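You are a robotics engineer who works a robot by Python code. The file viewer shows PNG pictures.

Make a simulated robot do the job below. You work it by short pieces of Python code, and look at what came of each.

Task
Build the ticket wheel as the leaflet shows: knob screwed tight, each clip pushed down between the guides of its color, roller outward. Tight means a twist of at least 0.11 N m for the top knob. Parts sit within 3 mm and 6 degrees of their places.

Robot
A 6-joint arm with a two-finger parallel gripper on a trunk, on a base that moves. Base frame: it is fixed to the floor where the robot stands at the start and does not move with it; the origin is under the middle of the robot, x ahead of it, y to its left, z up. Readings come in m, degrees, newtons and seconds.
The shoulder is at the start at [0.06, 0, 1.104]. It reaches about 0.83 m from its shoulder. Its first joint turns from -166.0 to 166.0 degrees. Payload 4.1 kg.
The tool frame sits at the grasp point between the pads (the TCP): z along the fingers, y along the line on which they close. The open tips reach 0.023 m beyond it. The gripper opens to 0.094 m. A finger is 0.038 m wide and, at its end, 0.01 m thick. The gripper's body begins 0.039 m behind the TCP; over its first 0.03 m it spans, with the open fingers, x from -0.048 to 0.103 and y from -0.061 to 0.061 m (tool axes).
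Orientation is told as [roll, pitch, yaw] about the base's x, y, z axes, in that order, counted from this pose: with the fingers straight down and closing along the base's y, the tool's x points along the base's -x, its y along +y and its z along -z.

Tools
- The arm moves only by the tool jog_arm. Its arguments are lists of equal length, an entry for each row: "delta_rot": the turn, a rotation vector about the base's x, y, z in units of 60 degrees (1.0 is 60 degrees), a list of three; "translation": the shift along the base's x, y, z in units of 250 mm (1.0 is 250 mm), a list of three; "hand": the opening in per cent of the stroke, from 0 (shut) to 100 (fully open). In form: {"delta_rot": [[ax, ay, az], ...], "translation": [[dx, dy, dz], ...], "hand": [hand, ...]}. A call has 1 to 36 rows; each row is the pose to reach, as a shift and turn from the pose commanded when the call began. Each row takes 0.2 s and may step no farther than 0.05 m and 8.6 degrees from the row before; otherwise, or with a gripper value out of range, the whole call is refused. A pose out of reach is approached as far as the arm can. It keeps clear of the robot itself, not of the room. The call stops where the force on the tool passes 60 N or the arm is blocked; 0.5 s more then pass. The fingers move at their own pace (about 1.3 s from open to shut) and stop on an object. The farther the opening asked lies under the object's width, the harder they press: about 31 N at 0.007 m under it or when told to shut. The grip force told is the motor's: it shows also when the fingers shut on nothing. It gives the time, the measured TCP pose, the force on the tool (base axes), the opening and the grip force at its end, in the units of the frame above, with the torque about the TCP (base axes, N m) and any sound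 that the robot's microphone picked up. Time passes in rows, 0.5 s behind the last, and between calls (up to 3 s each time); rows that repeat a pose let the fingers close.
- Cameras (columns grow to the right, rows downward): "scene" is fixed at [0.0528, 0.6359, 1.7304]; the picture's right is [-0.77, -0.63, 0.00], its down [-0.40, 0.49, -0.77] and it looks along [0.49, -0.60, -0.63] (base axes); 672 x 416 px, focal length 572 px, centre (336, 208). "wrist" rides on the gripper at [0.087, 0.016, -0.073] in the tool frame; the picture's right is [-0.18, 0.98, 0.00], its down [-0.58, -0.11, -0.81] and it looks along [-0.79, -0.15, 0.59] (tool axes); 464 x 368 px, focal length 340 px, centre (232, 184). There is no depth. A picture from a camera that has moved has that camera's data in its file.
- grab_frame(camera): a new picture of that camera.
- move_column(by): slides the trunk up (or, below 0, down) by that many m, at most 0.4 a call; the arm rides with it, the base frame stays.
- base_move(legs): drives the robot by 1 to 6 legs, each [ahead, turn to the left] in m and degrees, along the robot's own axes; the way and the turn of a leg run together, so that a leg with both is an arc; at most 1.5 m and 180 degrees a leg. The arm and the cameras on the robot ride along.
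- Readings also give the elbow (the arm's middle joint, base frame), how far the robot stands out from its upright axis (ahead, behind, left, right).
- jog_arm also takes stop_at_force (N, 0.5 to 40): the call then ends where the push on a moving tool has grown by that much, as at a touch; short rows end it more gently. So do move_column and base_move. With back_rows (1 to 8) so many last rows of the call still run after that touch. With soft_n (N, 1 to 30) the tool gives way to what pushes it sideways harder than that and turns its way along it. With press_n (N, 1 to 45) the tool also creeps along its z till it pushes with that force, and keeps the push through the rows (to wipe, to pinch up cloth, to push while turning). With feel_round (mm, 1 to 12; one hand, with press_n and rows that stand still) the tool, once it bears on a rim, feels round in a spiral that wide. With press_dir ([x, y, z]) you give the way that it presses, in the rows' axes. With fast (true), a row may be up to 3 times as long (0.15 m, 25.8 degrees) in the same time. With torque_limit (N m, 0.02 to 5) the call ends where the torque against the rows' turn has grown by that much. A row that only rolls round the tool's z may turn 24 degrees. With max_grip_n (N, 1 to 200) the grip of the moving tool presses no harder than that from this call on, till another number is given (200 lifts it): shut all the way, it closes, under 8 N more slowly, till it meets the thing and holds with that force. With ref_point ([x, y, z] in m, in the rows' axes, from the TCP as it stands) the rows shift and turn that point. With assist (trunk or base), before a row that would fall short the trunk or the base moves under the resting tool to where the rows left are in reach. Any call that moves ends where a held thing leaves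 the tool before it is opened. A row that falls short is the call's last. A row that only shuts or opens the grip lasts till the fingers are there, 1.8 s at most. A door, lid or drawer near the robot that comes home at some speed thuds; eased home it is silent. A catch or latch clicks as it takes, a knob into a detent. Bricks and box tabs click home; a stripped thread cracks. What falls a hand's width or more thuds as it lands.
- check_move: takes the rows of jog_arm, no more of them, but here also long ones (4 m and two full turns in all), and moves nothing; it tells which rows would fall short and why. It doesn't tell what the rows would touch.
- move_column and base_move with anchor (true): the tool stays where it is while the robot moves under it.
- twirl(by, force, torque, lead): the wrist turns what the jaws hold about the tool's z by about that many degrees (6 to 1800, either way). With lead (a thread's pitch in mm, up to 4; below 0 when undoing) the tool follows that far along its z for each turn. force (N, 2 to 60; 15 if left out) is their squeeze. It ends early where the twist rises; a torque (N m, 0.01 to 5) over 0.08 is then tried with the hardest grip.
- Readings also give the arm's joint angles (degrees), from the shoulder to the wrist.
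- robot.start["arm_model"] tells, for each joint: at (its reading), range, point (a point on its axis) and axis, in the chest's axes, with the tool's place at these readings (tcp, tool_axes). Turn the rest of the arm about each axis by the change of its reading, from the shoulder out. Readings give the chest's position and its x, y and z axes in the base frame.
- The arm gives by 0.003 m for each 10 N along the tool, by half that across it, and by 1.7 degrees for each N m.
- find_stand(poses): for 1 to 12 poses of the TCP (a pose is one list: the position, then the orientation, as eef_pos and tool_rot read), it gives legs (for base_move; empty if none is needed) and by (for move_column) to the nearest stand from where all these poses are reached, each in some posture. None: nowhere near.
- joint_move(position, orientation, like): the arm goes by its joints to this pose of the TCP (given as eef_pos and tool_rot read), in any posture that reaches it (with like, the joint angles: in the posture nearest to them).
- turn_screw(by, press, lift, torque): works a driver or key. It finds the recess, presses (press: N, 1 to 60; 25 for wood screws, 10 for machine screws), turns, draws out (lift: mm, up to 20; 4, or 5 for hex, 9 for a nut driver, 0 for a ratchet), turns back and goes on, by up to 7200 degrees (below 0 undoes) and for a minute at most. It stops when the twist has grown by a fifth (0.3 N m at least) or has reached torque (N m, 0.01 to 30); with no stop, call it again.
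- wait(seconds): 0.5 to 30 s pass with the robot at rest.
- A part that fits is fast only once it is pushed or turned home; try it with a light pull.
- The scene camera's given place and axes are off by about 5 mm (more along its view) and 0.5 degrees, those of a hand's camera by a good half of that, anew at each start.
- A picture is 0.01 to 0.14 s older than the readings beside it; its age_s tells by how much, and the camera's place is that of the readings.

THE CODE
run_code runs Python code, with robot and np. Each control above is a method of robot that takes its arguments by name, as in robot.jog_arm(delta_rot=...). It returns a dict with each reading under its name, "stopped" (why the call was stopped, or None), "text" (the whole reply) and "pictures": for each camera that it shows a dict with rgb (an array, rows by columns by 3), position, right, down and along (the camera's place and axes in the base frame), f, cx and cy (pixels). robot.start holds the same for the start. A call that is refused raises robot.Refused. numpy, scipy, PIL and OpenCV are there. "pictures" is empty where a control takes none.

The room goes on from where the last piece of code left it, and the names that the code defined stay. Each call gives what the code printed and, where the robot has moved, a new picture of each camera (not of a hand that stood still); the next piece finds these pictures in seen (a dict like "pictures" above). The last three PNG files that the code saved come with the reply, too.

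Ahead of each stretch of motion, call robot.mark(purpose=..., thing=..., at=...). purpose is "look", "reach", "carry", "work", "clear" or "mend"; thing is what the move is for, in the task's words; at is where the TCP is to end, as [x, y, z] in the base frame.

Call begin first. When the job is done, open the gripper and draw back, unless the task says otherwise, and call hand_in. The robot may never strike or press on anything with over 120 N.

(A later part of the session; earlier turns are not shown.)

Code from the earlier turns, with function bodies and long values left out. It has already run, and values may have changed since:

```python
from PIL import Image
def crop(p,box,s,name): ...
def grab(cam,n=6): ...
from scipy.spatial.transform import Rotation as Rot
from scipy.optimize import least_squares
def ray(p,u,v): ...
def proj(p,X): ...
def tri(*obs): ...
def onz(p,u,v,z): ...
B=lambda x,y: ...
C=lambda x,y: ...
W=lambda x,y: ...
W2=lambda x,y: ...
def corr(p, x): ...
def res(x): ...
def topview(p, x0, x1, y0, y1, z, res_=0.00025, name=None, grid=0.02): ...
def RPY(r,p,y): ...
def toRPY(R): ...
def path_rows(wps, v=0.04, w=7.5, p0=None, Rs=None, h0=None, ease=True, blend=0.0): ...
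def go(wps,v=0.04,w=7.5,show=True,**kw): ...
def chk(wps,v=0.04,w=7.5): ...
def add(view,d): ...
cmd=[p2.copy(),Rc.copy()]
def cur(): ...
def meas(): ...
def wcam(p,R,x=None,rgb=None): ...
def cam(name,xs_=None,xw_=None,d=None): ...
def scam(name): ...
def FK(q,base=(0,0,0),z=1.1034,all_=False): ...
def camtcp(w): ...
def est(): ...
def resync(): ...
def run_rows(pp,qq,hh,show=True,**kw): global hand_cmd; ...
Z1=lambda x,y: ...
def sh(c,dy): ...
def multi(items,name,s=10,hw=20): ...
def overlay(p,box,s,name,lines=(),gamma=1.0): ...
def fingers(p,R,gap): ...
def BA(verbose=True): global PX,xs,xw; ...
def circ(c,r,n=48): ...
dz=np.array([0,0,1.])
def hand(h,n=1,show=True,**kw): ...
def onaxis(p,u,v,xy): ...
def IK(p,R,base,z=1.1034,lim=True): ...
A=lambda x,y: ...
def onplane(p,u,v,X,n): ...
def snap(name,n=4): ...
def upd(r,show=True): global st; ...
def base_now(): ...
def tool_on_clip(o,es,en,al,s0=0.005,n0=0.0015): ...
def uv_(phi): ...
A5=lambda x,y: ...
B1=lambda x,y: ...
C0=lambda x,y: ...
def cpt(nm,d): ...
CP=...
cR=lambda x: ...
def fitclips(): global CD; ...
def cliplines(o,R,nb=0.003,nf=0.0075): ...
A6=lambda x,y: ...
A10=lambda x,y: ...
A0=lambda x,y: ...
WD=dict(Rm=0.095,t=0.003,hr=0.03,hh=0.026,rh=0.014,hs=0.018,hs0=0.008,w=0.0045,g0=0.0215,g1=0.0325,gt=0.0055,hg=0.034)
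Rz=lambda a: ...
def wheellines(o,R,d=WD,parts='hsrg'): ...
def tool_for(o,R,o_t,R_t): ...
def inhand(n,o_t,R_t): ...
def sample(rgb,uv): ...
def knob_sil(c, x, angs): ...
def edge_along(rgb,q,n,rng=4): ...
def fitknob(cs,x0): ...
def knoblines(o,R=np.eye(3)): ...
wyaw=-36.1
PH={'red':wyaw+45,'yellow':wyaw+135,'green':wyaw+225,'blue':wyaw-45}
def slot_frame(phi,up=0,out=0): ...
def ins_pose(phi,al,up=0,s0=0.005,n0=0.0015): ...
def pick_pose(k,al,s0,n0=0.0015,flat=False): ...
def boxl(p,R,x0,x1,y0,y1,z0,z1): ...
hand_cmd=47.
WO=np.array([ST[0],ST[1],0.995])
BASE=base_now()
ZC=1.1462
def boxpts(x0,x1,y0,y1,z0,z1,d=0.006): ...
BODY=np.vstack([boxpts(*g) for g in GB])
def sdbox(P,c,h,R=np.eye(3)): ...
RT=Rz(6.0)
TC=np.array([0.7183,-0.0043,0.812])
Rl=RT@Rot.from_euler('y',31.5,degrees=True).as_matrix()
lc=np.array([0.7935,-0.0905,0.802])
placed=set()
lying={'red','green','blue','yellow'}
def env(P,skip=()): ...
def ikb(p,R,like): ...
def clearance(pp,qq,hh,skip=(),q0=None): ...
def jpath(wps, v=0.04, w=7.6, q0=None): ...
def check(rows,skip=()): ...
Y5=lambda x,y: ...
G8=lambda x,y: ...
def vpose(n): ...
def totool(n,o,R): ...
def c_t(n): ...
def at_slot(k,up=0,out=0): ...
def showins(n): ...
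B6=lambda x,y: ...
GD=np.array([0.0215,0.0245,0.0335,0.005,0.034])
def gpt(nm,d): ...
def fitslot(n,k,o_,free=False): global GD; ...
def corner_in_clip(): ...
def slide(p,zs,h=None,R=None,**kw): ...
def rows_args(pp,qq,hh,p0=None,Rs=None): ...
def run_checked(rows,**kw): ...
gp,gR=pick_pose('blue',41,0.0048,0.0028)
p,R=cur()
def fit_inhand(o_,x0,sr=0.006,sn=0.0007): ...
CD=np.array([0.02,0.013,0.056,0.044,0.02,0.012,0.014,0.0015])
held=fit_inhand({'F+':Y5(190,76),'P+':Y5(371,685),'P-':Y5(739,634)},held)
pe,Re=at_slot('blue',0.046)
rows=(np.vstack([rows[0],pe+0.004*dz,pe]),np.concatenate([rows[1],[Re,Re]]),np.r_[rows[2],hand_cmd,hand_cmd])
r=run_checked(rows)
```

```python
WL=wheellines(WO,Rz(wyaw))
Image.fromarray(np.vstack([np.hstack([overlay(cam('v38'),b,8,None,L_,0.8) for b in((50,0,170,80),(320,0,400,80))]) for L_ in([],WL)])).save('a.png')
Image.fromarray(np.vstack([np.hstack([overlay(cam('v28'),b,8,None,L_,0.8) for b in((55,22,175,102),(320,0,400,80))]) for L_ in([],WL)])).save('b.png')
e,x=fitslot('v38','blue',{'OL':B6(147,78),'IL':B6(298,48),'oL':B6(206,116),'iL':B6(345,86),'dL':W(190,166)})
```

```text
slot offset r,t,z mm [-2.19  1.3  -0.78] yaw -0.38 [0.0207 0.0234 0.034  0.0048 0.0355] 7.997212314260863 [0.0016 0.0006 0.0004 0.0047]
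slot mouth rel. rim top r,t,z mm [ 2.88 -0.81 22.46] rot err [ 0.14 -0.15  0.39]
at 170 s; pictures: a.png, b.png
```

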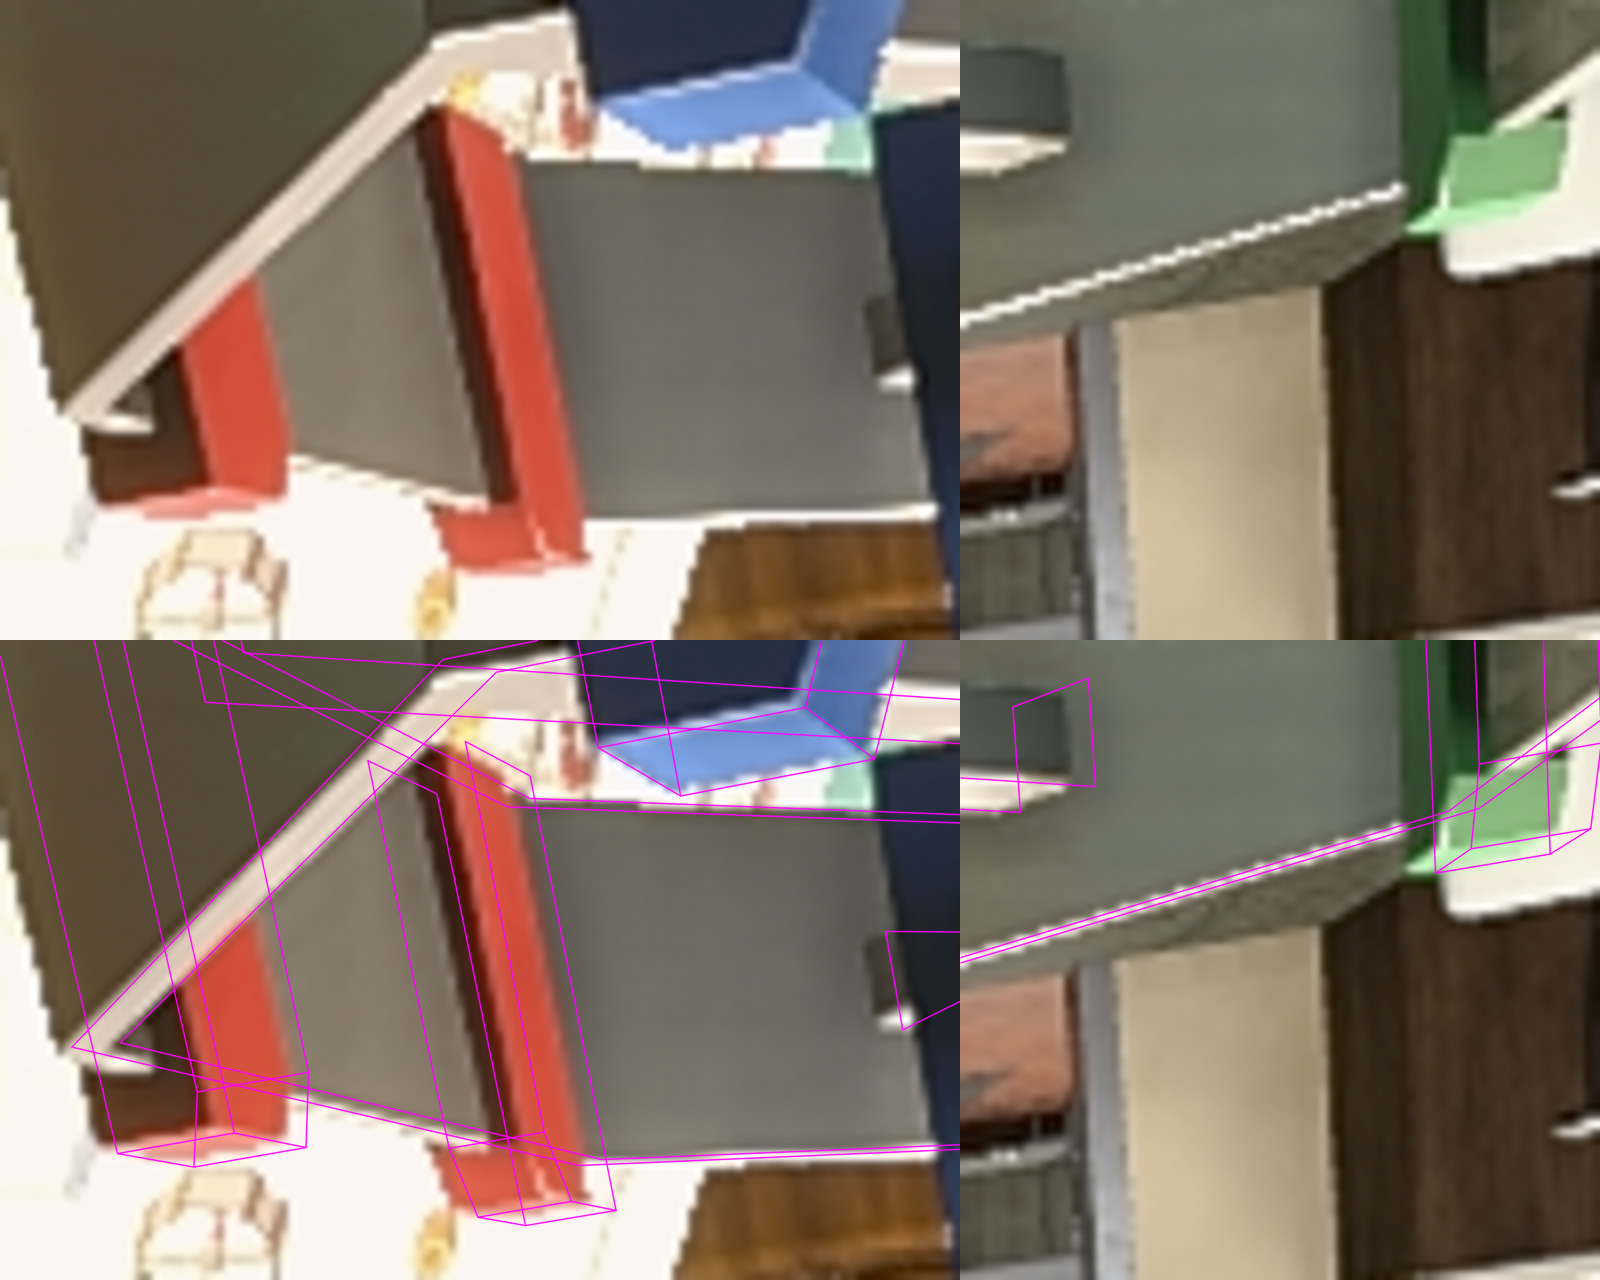

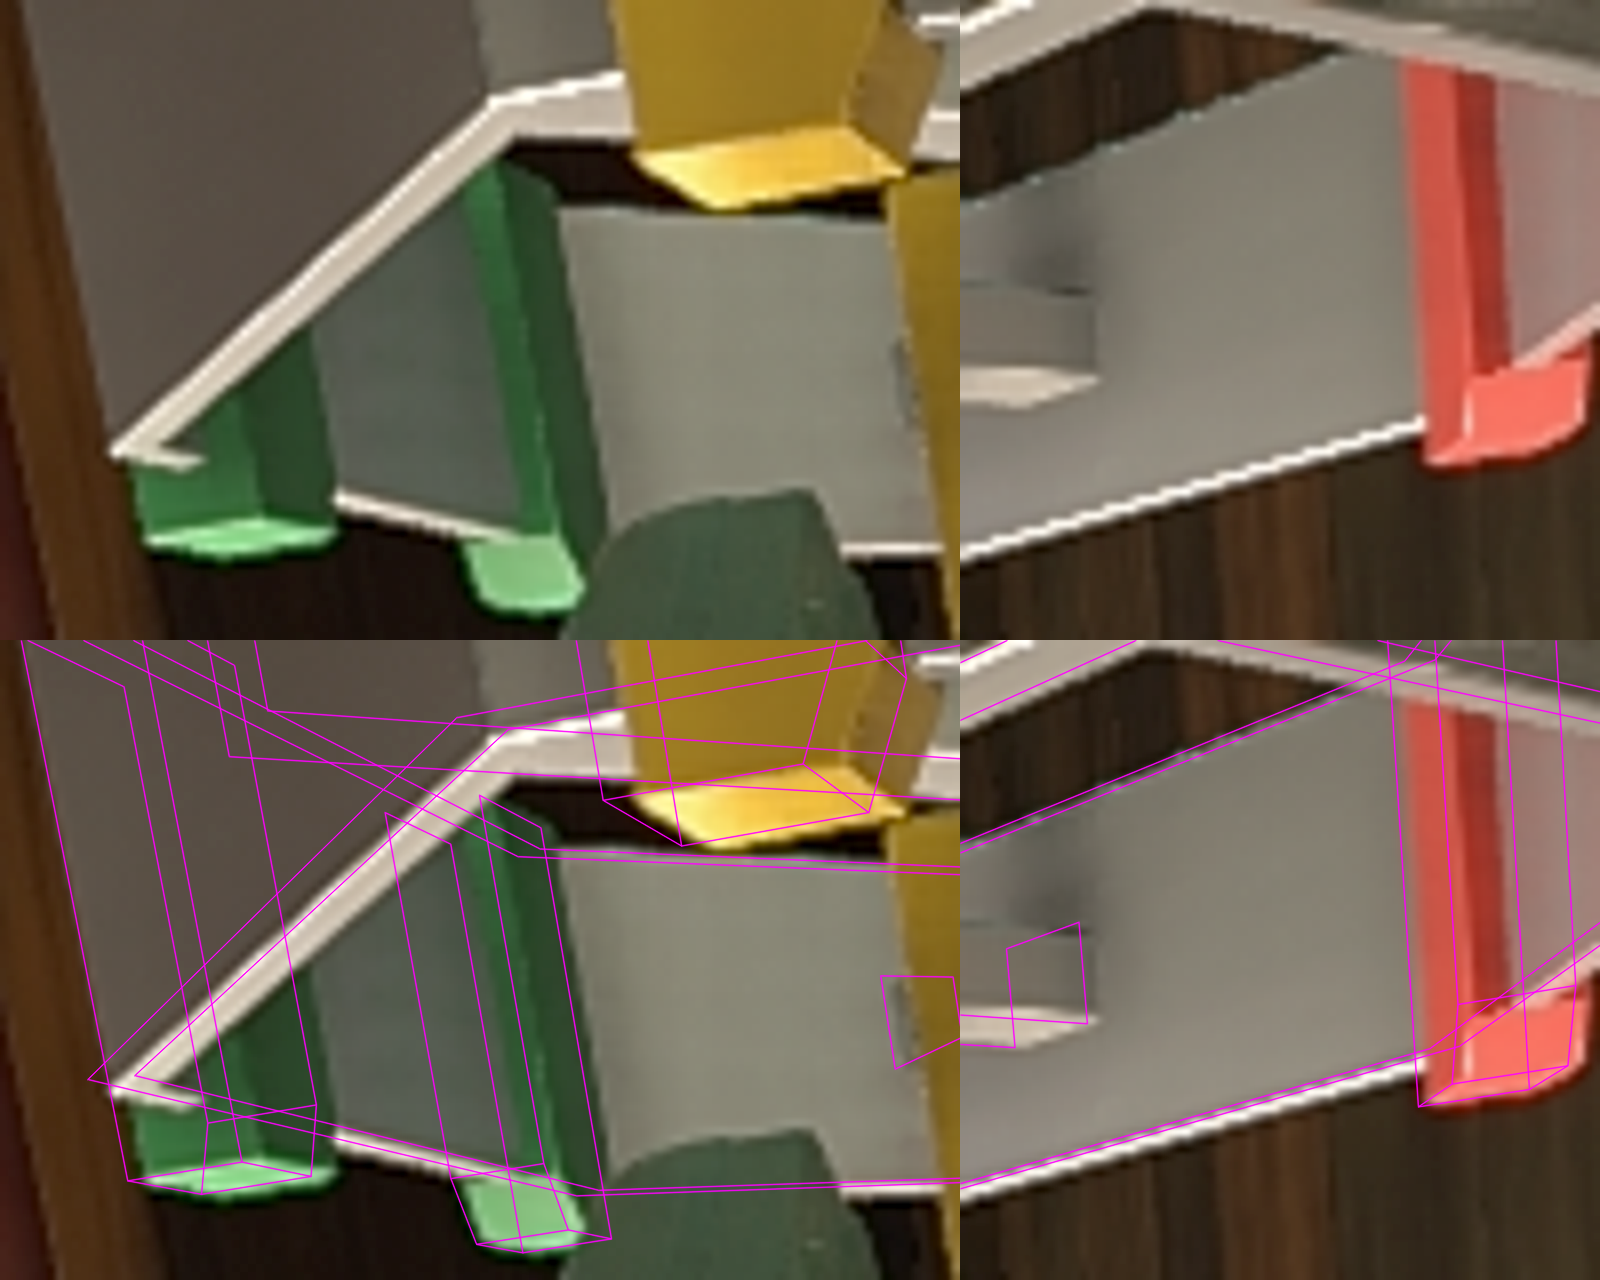

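```python
F3={k:gpt(k,GD) for k in('OL','IL','oL','iL','cL','dL','OR','IR','oR','iR','SL','SR','dR')}
for k in('cL','dL','dR'): F3[k]=F3[k]+0.001*dz
F3.update(N1=np.array([0.034,0.1048,0.04]),N2=np.array([0.0234,0.0952,0.04]),N3=np.array([-0.0207,0.1048,0.0355]),N4=np.array([-0.034,0.0952,0]),
 SP=Rz(-135)@[0.0985,0.0045,0.022],M1=np.array([-0.034,-0.0952,0.04]),M2=np.array([-0.0207,-0.1048,0.0355]))
L28=lambda x,y:(55+x/8,22+y/8);L38=lambda x,y:(50+x/8,y/8);RR=lambda x,y:(320+(x-960)/8,y/8)
f28=dict(OL=L28(632,157),IL=L28(846,126),oL=L28(715,211),iL=L28(910,173),cL=L28(490,97),dL=L28(105,452),N1=L28(143,541),N2=L28(337,531),N3=L28(460,538),N4=L28(554,186),SP=RR(1103,380),M1=RR(1426,462),M2=RR(1586,352))
f38=dict(OL=L38(594,104),IL=L38(797,62),oL=L38(674,155),iL=L38(862,115),cL=L38(434,38),dL=L38(62,414),N1=L38(97,504),N2=L38(289,494),N3=L38(429,507),N4=L38(518,144),SP=RR(1072,144),M1=RR(1403,231),M2=RR(1567,117))
def fitslot(n,k,o_,sy=0.02):
    c=cam(n);Q0=Rz(PH[k]);c0=np.array([0.1,0,0.035])
    def res(x):
        Q=Q0@Rot.from_rotvec(x[3:]).as_matrix();o=WO+Q0@x[:3]
        return np.r_[np.concatenate([(proj(c,o+Q@F3[nm])-uv)/0.35 for nm,uv in o_.items()]),x[:3]/0.001,x[3:]/[0.006,0.006,sy]]
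    s=least_squares(res,np.zeros(6),x_scale=0.002,loss='soft_l1');x=s.x;Q=Q0@Rot.from_rotvec(x[3:]).as_matrix()
    print('wheel offset r,t,z mm',(x[:3]*1000).round(2),'rot',np.degrees(x[3:]).round(2),round(s.cost,1),np.sqrt(np.diag(np.linalg.inv(s.jac.T@s.jac))))
    o,R=inhand(n,*held);sR=Q@Q0.T@slot_frame(PH[k])[1]
    e=Q0.T@(o+R@[0.044,0,0.00525]-(WO+Q0@x[:3]+Q@c0));er=Q0.T@Rot.from_matrix(R@sR.T).as_rotvec()
    print('slot mouth rel. rim top r,t,z mm',(e*1000).round(2),'rot err',np.degrees(er).round(2));return e,er,x
hb=held;held=totool('v27',CP['yellow'][:3]+[0,0.0007,0],cR(CP['yellow']));held[0][1]=0
fitslot('v28','yellow',f28);held=hb
e,er,x=fitslot('v38','blue',f38)
```

```text
wheel offset r,t,z mm [-0.31 -1.11 -0.22] rot [ 0.05 -0.22 -0.17] 17.5 [0.0003 0.0001 0.0001 0.0014 0.0014 0.0012]
slot mouth rel. rim top r,t,z mm [ 0.42  0.96 20.82] rot err [0.01 0.25 0.26]
wheel offset r,t,z mm [-1.3   1.77 -0.98] rot [-0.09 -0.23 -0.39] 23.2 [0.0004 0.0001 0.0001 0.0013 0.0013 0.0016]
slot mouth rel. rim top r,t,z mm [ 2.13 -0.65 21.26] rot err [0.23 0.07 0.41]
at 170 s; pictures: none, as the robot has not moved
```

```python
WD.update(hr=0.035)
p,R=cur();p=p-Rz(PH['blue'])@[0.0017,e[1],0];D=e[2]+0.024;p_seat=p-D*dz
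robot.mark(purpose='work',thing='blue clip',at=p_seat.round(3).tolist())
r=slide(p,-np.r_[0.002,0.006,0.01,0.014,0.018,0.021,0.024,0.028,0.033,0.038,D-0.003,D,D+0.002,D+0.004,D+0.0055],stop_at_force=6)
V=snap('v39');showins('v39')
```

```text
{'stopped': "stopped in row 15: the force on the tool changed by as much as was asked; the commanded pose now lies on the row's line, as far along as the tool got", 'time_s': 173.6, 'eef_pos': [0.6584, -0.4093, 1.0424], 'tool_rot': [-0.4, -49.6, 99.0], 'ft_force': [0.2, -0.9, 2.1], 'moment': [0.06, -0.04, 0.0], 'finger_gap': 0.0391, 'grip_force': 30.6, 'joint angles': [78.6, 57.7, 0.0, 60.2, 22.7, 106.6, -153.8], 'chest position': [0.2598, -0.0944, 1.1462]}

resync [ 0.6587 -0.4096  1.042 ] [ -0.2983 -49.7141  98.8972]
cmd [ 0.6587 -0.4096  1.042 ] [ -0.3  -49.71  98.9 ] est-cmd mm [0. 0. 0.] [0. 0. 0.]
at 174 s; pictures: scene, wrist, a.png, b.png, c.png
```

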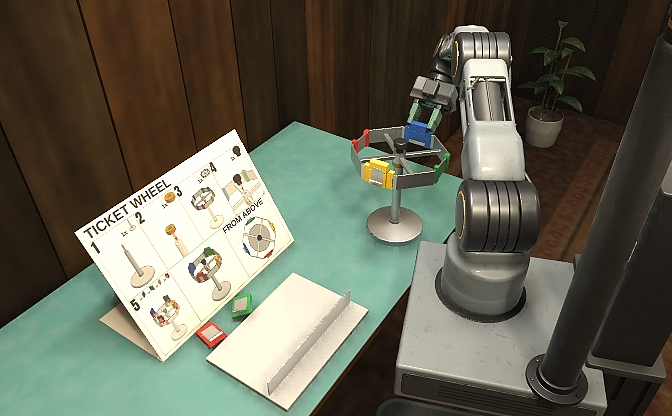

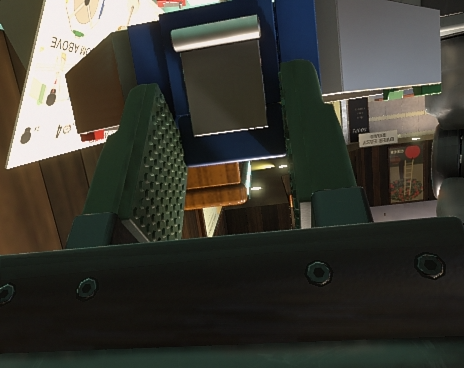

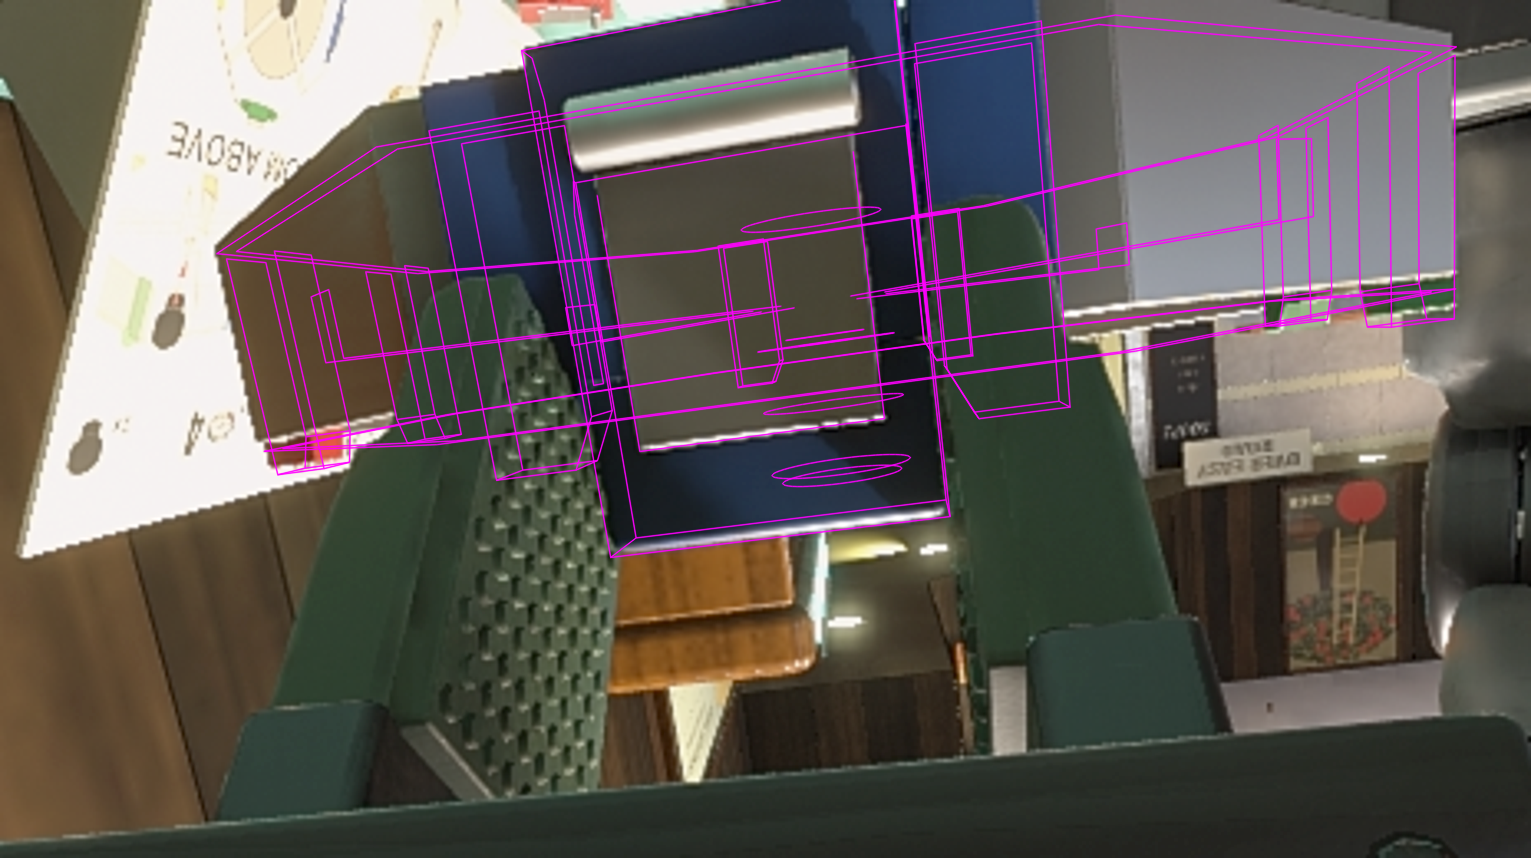

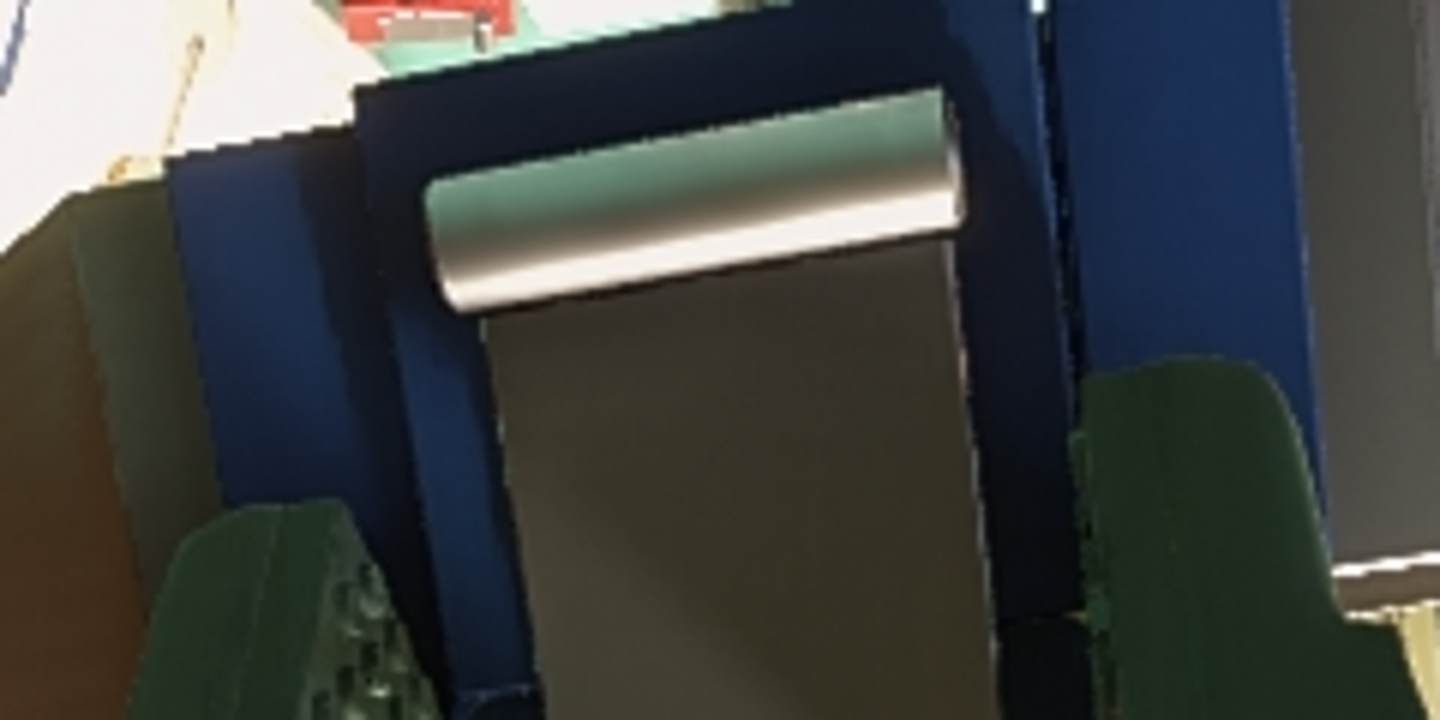

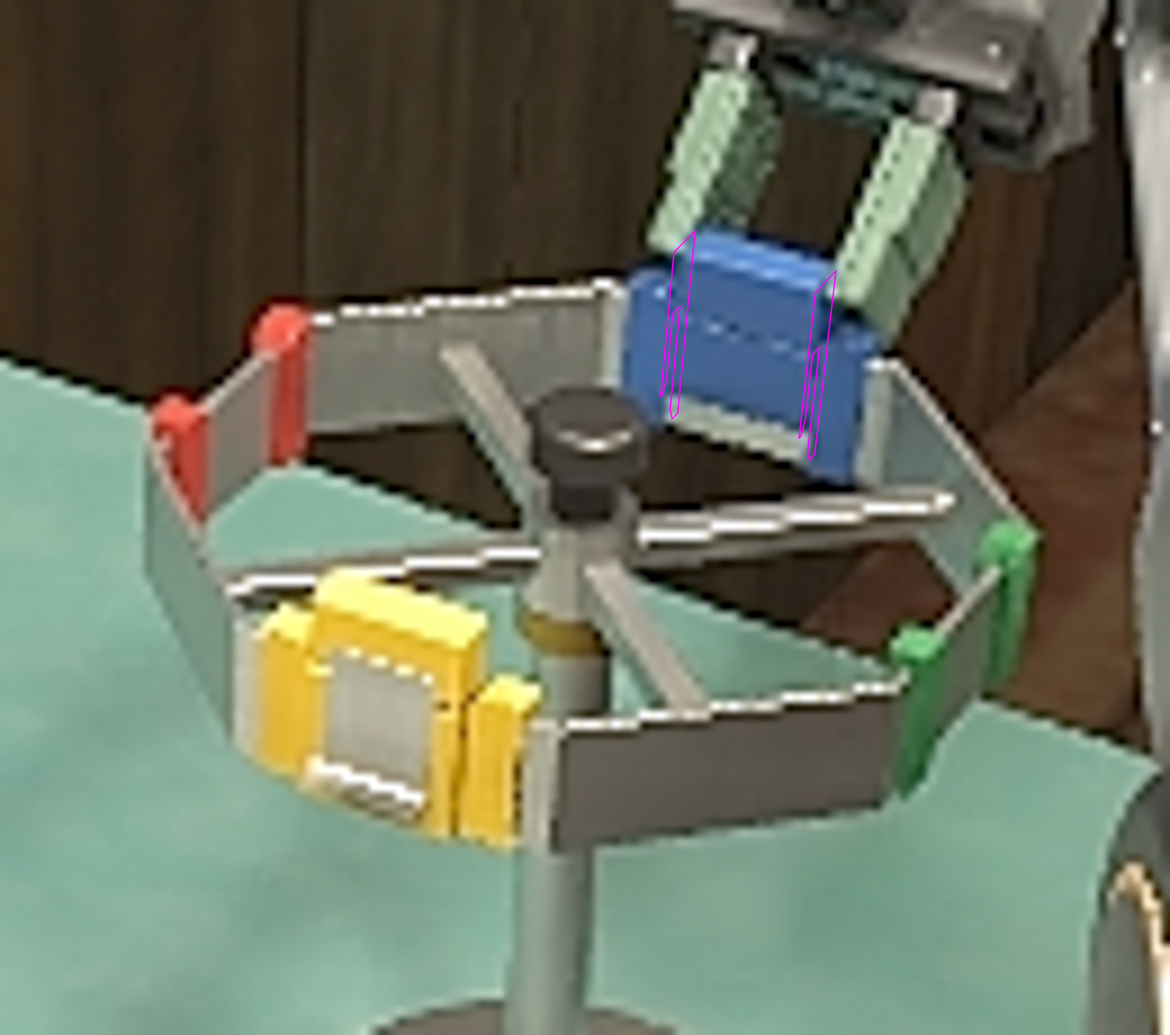

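```python
for z in(0.801,0.803,0.805):
    P=[onz(cam('v24'),*G8(0,100),z),onz(cam('v24'),*G8(925,995),z),onz(cam('v17'),190+0/8,115+568/8,z),onz(cam('v17'),190+950/8,115+460/8,z),onz(cam('v1'),*W(458,601),z),onz(cam('s'),*A(493,1210),z)]
    print(z,[((p_-lc)@RT)[:2].round(4) for p_ in P])
print(((PX['leafhub']-lc)@Rl),((PX['leafcorner']-lc)@Rl))
def toolpts(g): return np.vstack([BODY]+[boxpts(-0.019,0.019,a,b,z0,z1,0.005) for t,z0,z1 in((0.01,0,0.023),(0.014,-0.039,0.006)) for a,b in((g,g+t),(-g-t,-g))])
TP=toolpts(0.0235)
def grasp(k,al,s0,n0,roll=None):
    q=CP[k].copy();c=q[:3]+cR(q)@[0,0,0.0065]
    if roll is not None: q[3]=np.radians(roll)
    R=cR(q);return tool_on_clip(c-R@[0,0,0.0065],R[:,0],R[:,2],al,s0,n0)
def gclear(p,R):
    P=TP@R.T+p;w=p-0.177*R[:,2]
    return min(-((P-lc)@Rl[:,0]).max()-0.001,-((w-lc)@Rl[:,0])-0.065),P[:,2].min()-0.8005,sdbox(P,TC+RT@[-0.099,0.14,-0.006],[0.099,0.14,0.006],RT).min()
for k,roll in(('red',None),('green',17),('green',8),('green',0)):
    print(k,roll)
    for al in(5,10,15,20,25,30):
        for n0 in(0.003,0.006):
            for s0 in np.arange(-0.01,0.04,0.001):
                c=gclear(*grasp(k,al,s0,n0,roll))
                if c[0]>0.002: print('  al',al,'n0',n0,'s0 %.3f'%s0,np.round(c,4),'s_hit %.3f'%min(s0+(0.0105-n0)/np.tan(np.radians(al)),s0+0.038));break
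```

```text
0.801 [array([0.0055, 0.2043]), array([0.0062, 0.4216]), array([0.0084, 0.1717]), array([0.0083, 0.2987]), array([ 0.0085, -0.0034]), array([0.0067, 0.4194])]
0.803 [array([0.0044, 0.2038]), array([0.0052, 0.42  ]), array([0.0057, 0.1727]), array([0.0056, 0.2985]), array([ 0.006, -0.002]), array([0.0053, 0.4203])]
0.805 [array([0.0034, 0.2034]), array([0.0042, 0.4183]), array([0.003 , 0.1737]), array([0.003 , 0.2983]), array([ 0.0035, -0.0005]), array([0.0039, 0.4211])]
[0.0004 0.0836 0.068 ] [ 0.0003 -0.      0.0045]
red None
  al 5 n0 0.003 s0 0.006 [0.0028 0.0026 0.0122] s_hit 0.044
  al 5 n0 0.006 s0 0.004 [0.0026 0.0055 0.0143] s_hit 0.042
  al 10 n0 0.003 s0 0.009 [0.0027 0.0027 0.0098] s_hit 0.047
  al 10 n0 0.006 s0 0.007 [0.0024 0.0057 0.0121] s_hit 0.033
  al 15 n0 0.003 s0 0.016 [0.0026 0.003  0.0048] s_hit 0.044
  al 15 n0 0.006 s0 0.014 [0.0023 0.0059 0.0083] s_hit 0.031
  al 20 n0 0.003 s0 0.023 [0.0026 0.0032 0.0051] s_hit 0.044
  al 20 n0 0.006 s0 0.021 [0.0023 0.0062 0.0087] s_hit 0.033
  al 25 n0 0.003 s0 0.032 [0.002  0.0036 0.0044] s_hit 0.048
  al 25 n0 0.006 s0 0.031 [0.0026 0.0065 0.0074] s_hit 0.041
green 17
  al 5 n0 0.003 s0 0.017 [ 0.0024 -0.0012  0.0065] s_hit 0.055
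  al 5 n0 0.006 s0 0.015 [0.0022 0.0017 0.0097] s_hit 0.053
  al 10 n0 0.003 s0 0.021 [ 0.0023 -0.0011  0.0083] s_hit 0.059
  al 10 n0 0.006 s0 0.019 [0.0021 0.0017 0.0116] s_hit 0.045
  al 15 n0 0.003 s0 0.027 [ 0.0022 -0.0011  0.0085] s_hit 0.055
  al 15 n0 0.006 s0 0.026 [0.0026 0.0017 0.0117] s_hit 0.043
  al 20 n0 0.003 s0 0.033 [ 0.0021 -0.0011  0.0071] s_hit 0.054
  al 20 n0 0.006 s0 0.032 [0.0024 0.0018 0.0102] s_hit 0.044
green 8
  al 5 n0 0.003 s0 0.014 [0.0022 0.0038 0.0032] s_hit 0.052
  al 5 n0 0.006 s0 0.012 [0.0024 0.0068 0.0063] s_hit 0.050
  al 10 n0 0.003 s0 0.014 [0.0022 0.0038 0.0052] s_hit 0.052
  al 10 n0 0.006 s0 0.012 [0.0024 0.0068 0.0085] s_hit 0.038
  al 15 n0 0.003 s0 0.014 [0.0022 0.0038 0.0068] s_hit 0.042
  al 15 n0 0.006 s0 0.012 [0.0024 0.0068 0.0102] s_hit 0.029
  al 20 n0 0.003 s0 0.018 [0.0025 0.0039 0.007 ] s_hit 0.039
  al 20 n0 0.006 s0 0.015 [0.0021 0.0068 0.0106] s_hit 0.027
  al 25 n0 0.003 s0 0.024 [0.002  0.0039 0.0055] s_hit 0.040
  al 25 n0 0.006 s0 0.022 [0.0022 0.0068 0.0088] s_hit 0.032
  al 30 n0 0.003 s0 0.031 [0.0021 0.0039 0.0028] s_hit 0.044
  al 30 n0 0.006 s0 0.029 [0.0023 0.0069 0.006 ] s_hit 0.037
green 0
  al 5 n0 0.003 s0 0.011 [ 0.0024  0.0085 -0.0005] s_hit 0.049
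  al 5 n0 0.006 s0 0.008 [0.0023 0.0115 0.0025] s_hit 0.046
  al 10 n0 0.003 s0 0.011 [0.0024 0.0085 0.0012] s_hit 0.049
  al 10 n0 0.006 s0 0.008 [0.0023 0.0115 0.0046] s_hit 0.034
  al 15 n0 0.003 s0 0.011 [0.0024 0.0085 0.0032] s_hit 0.039
  al 15 n0 0.006 s0 0.008 [0.0023 0.0115 0.0066] s_hit 0.025
  al 20 n0 0.003 s0 0.011 [0.0024 0.0085 0.0051] s_hit 0.032
  al 20 n0 0.006 s0 0.008 [0.0023 0.0115 0.0086] s_hit 0.020
  al 25 n0 0.003 s0 0.011 [0.0024 0.0085 0.0065] s_hit 0.027
  al 25 n0 0.006 s0 0.008 [0.0023 0.0115 0.0101] s_hit 0.018
  al 30 n0 0.003 s0 0.018 [0.0023 0.0085 0.005 ] s_hit 0.031
  al 30 n0 0.006 s0 0.015 [0.0022 0.0115 0.0085] s_hit 0.023
at 174 s; pictures: none, as the robot has not moved
```

```python
lc=lc+RT@[0.001,0,0]
p,R=cur()
r=slide(p,[0.002,0.0045,0.0045],h=[30,48,48])
V=snap('v40');held=None
def spin_rows(dphi,dal,n):
    p,R=cur();c=p+R@[-0.019,0,0.023];t=np.linspace(0,1,n+1)[1:];t=t*t*(3-2*t)*0.6+0.4*t;pp=[];qq=[]
    for a in t:
        Q=Rz(dphi*a);Rn=Q@R@Rot.from_euler('y',dal*a,degrees=True).as_matrix();pp.append(WO+Q@(c-WO)-Rn@[-0.019,0,0.023]);qq.append(Rn)
    return np.array(pp),np.array(qq),np.full(n,hand_cmd)
rows=spin_rows(26,14,9);check(rows);print(toRPY(rows[1][-1]))
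```

```text
{'stopped': None, 'time_s': 174.5, 'eef_pos': [0.6584, -0.4078, 1.046], 'tool_rot': [-0.4, -49.6, 99.3], 'ft_force': [0.1, 0.3, -0.2], 'moment': [0.0, 0.0, 0.0], 'finger_gap': 0.0447, 'grip_force': 0.1, 'joint angles': [78.4, 57.2, 0.0, 60.4, 22.5, 107.0, -153.9], 'chest position': [0.2598, -0.0945, 1.1462]}
cmd [ 0.6587 -0.4096  1.0465] [ -0.3  -49.71  98.9 ] est-cmd mm [ 0.6  2.1 -0. ] [-0.03  0.05  0.35]
9 rows; clear mm {'wheel': (0, 0)}
 q min [  68.   57.    0.   53.    8.  104. -167.] max [  78.   59.    0.   60.   22.  108. -154.] step [2. 1. 0. 2. 2. 1. 2.] end [  68.   57.    0.   54.    8.  104. -167.]
every row is in reach
[ -0.2375 -35.7142 124.8083]
at 175 s; pictures: scene, wrist
```

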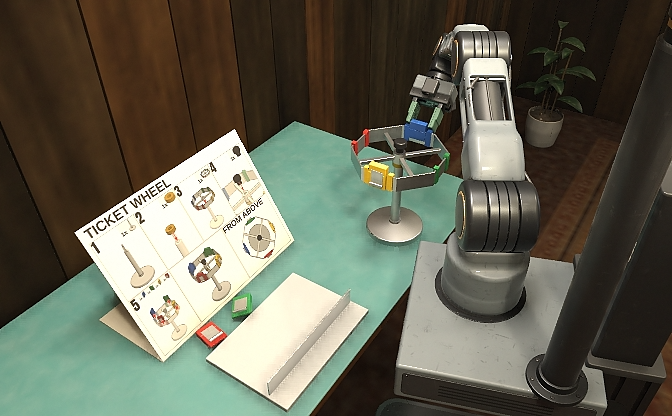

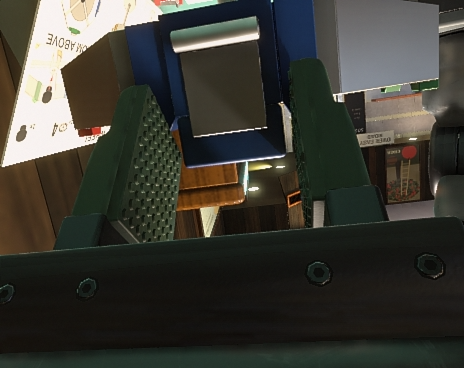

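```python
robot.mark(purpose='work',thing='wheel',at=rows[0][-1].round(3).tolist())
r=run_rows(*rows,stop_at_force=2.5);V=snap('v41')
overlay(cam('v41'),(0,0,464,260),3.3,'a.png',wheellines(WO,Rz(wyaw+24.5),parts='rg'),0.7)
overlay(scam('v41'),(335,95,465,210),9,'c.png',wheellines(WO,Rz(wyaw+24.5),parts='s'),0.8);
```

```text
{'stopped': None, 'time_s': 177.4, 'eef_pos': [0.7111, -0.3861, 1.056], 'tool_rot': [-0.4, -35.1, 124.9], 'ft_force': [-0.7, -0.6, -0.3], 'moment': [-0.03, -0.01, 0.01], 'finger_gap': 0.0447, 'grip_force': 0.2, 'joint angles': [67.6, 56.1, 0.0, 55.6, 8.2, 102.5, -167.2], 'chest position': [0.2597, -0.0944, 1.1462]}
cmd [ 0.7112 -0.3873  1.0537] [ -0.24 -35.71 124.81] est-cmd mm [-0.4  1.2  1.4] [-0.42 -0.29  0.1 ]
at 177 s; pictures: scene, wrist, a.png, c.png
```

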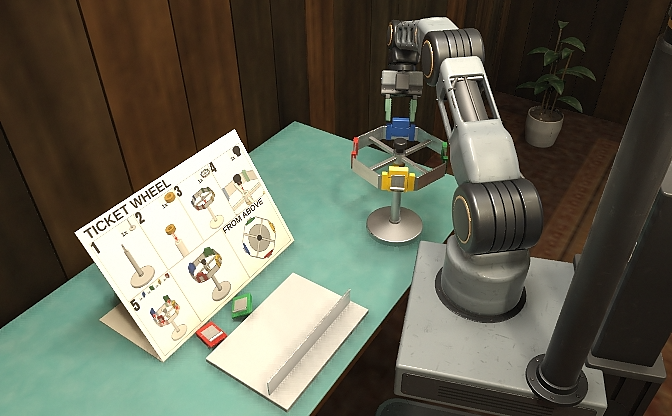

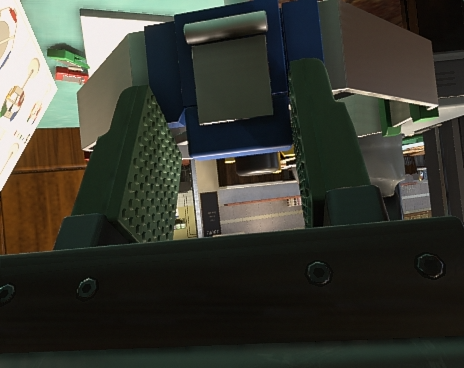

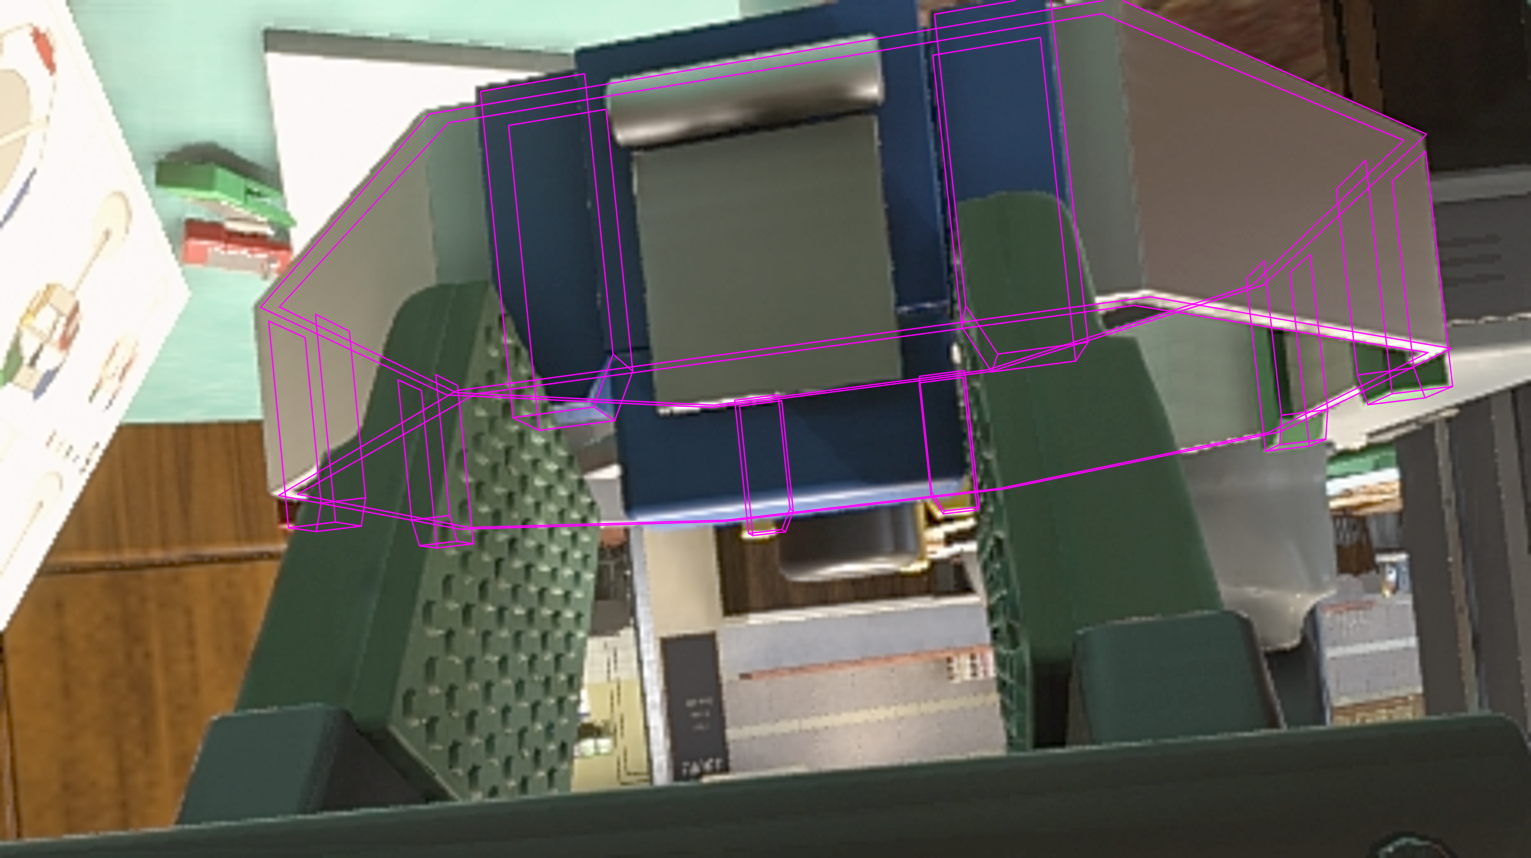

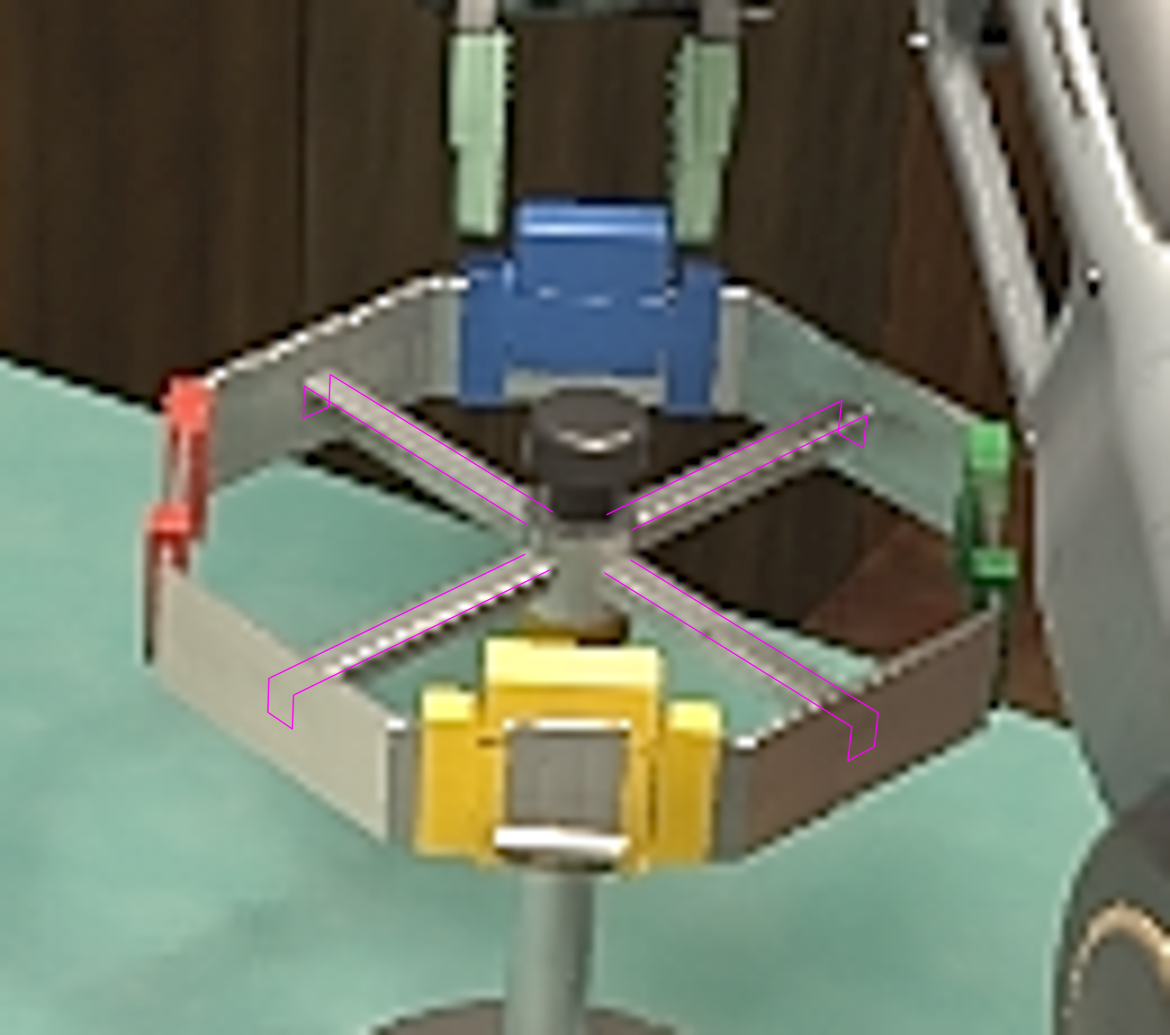

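```python
def setyaw(a):
    global wyaw,PH
    wyaw=a;PH={'red':wyaw+45,'yellow':wyaw+135,'green':wyaw+225,'blue':wyaw-45}
setyaw(-11.9);placed.add('blue');resync()
p,R=cur();gp,gR=grasp('green',13,0.0235,0.0075);print(gclear(gp,gR),IK(gp,gR,BASE,ZC),IK(*ins_pose(PH['green'],13,0.046,0.0235,0.0075),BASE,ZC),IK(*ins_pose(PH['green'],13,0.015,0.0235,0.0075),BASE,ZC))
robot.mark(purpose='reach',thing='green clip',at=gp.round(3).tolist())
rows=jpath([(p+[0,0,0.035],R,54),([40,29,0,80,12,80,-85],None),(gp+[-0.003,0,0.03],gR,54)]);out=clearance(*rows);print(rows[0][::3])
```

```text
resync [ 0.7108 -0.386   1.0551] [ -0.2356 -35.2069 124.9068]
(np.float64(0.003705512204296096), np.float64(0.0030838677556808136), np.float64(0.013347303918204578)) [array([ 0.7128, 64.722 ,  0.    , 77.2624,  7.1297, 58.8733, 65.5704])] [array([ 105.2587,   34.2115,    0.    ,  119.5295,   64.4108,   87.8228, -155.8258]), array([ 105.2587,   34.2115,    0.    ,  119.5295, -115.5892,  -87.8228,   24.1742])] [array([ 105.2587,   39.2871,    0.    ,  118.4228,   64.6006,   86.1139, -159.4132]), array([ 105.2587,   39.2871,    0.    ,  118.4228, -115.3994,  -86.1139,   20.5868])]
26 rows; clear mm {'table': (33, 25), 'tray': (41, 25), 'leaf': (22, 25), 'wheel': (19, 0), 'cblue': (5, 0), 'lred': (34, 25), 'lgreen': (19, 25)}
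 q min [   1.   29.    0.   54.    7.   60. -167.] max [ 68.  60.   0.  80.  12. 106.  66.] step [ 4.  5.  0.  4.  1.  4. 10.] end [ 1. 60.  0. 80.  7. 60. 66.]
[[ 0.7104 -0.386   1.075 ]
 [ 0.7486 -0.316   1.1359]
 [ 0.7767 -0.2213  1.1525]
 [ 0.7998 -0.1384  1.1544]
 [ 0.8222 -0.0639  1.1437]
 [ 0.831   0.0093  1.1154]
 [ 0.8229  0.0752  1.0617]
 [ 0.7936  0.1249  0.982 ]
 [ 0.7401  0.1493  0.8855]]
at 177 s; pictures: none, as the robot has not moved
```

```python
r=run_checked(rows);V=snap('v42')
LE=[np.array([lc+RT@[0.003,y,0.002] for y in np.linspace(0.1,0.42,20)])]
overlay(cam('v42'),(0,0,464,260),3.3,'a.png',sum([cliplines(CP[k][:3],cR(CP[k])) for k in lying],[])+LE,0.8);crop(V['w'],(120,0,340,240),5,'b.png')
overlay(scam('v42'),(170,170,330,350),6,'c.png',[],0.8);
```

```text
every row is in reach
{'stopped': None, 'time_s': 183.0, 'eef_pos': [0.7279, 0.1507, 0.869], 'tool_rot': [-17.2, 12.3, -46.8], 'ft_force': [0.4, -0.9, 0.8], 'moment': [0.01, 0.04, 0.01], 'finger_gap': 0.0511, 'grip_force': 0.0, 'joint angles': [0.5, 59.8, 0.0, 81.1, 7.0, 59.6, 65.9], 'chest position': [0.2597, -0.0943, 1.1462]}
cmd [0.7292 0.1506 0.869 ] [-17.58  12.58 -47.03] est-cmd mm [-0.9 -0.3 -0.2] [-0.07 -0.46  0.09]
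at 183 s; pictures: scene, wrist, a.png, b.png, c.png
```

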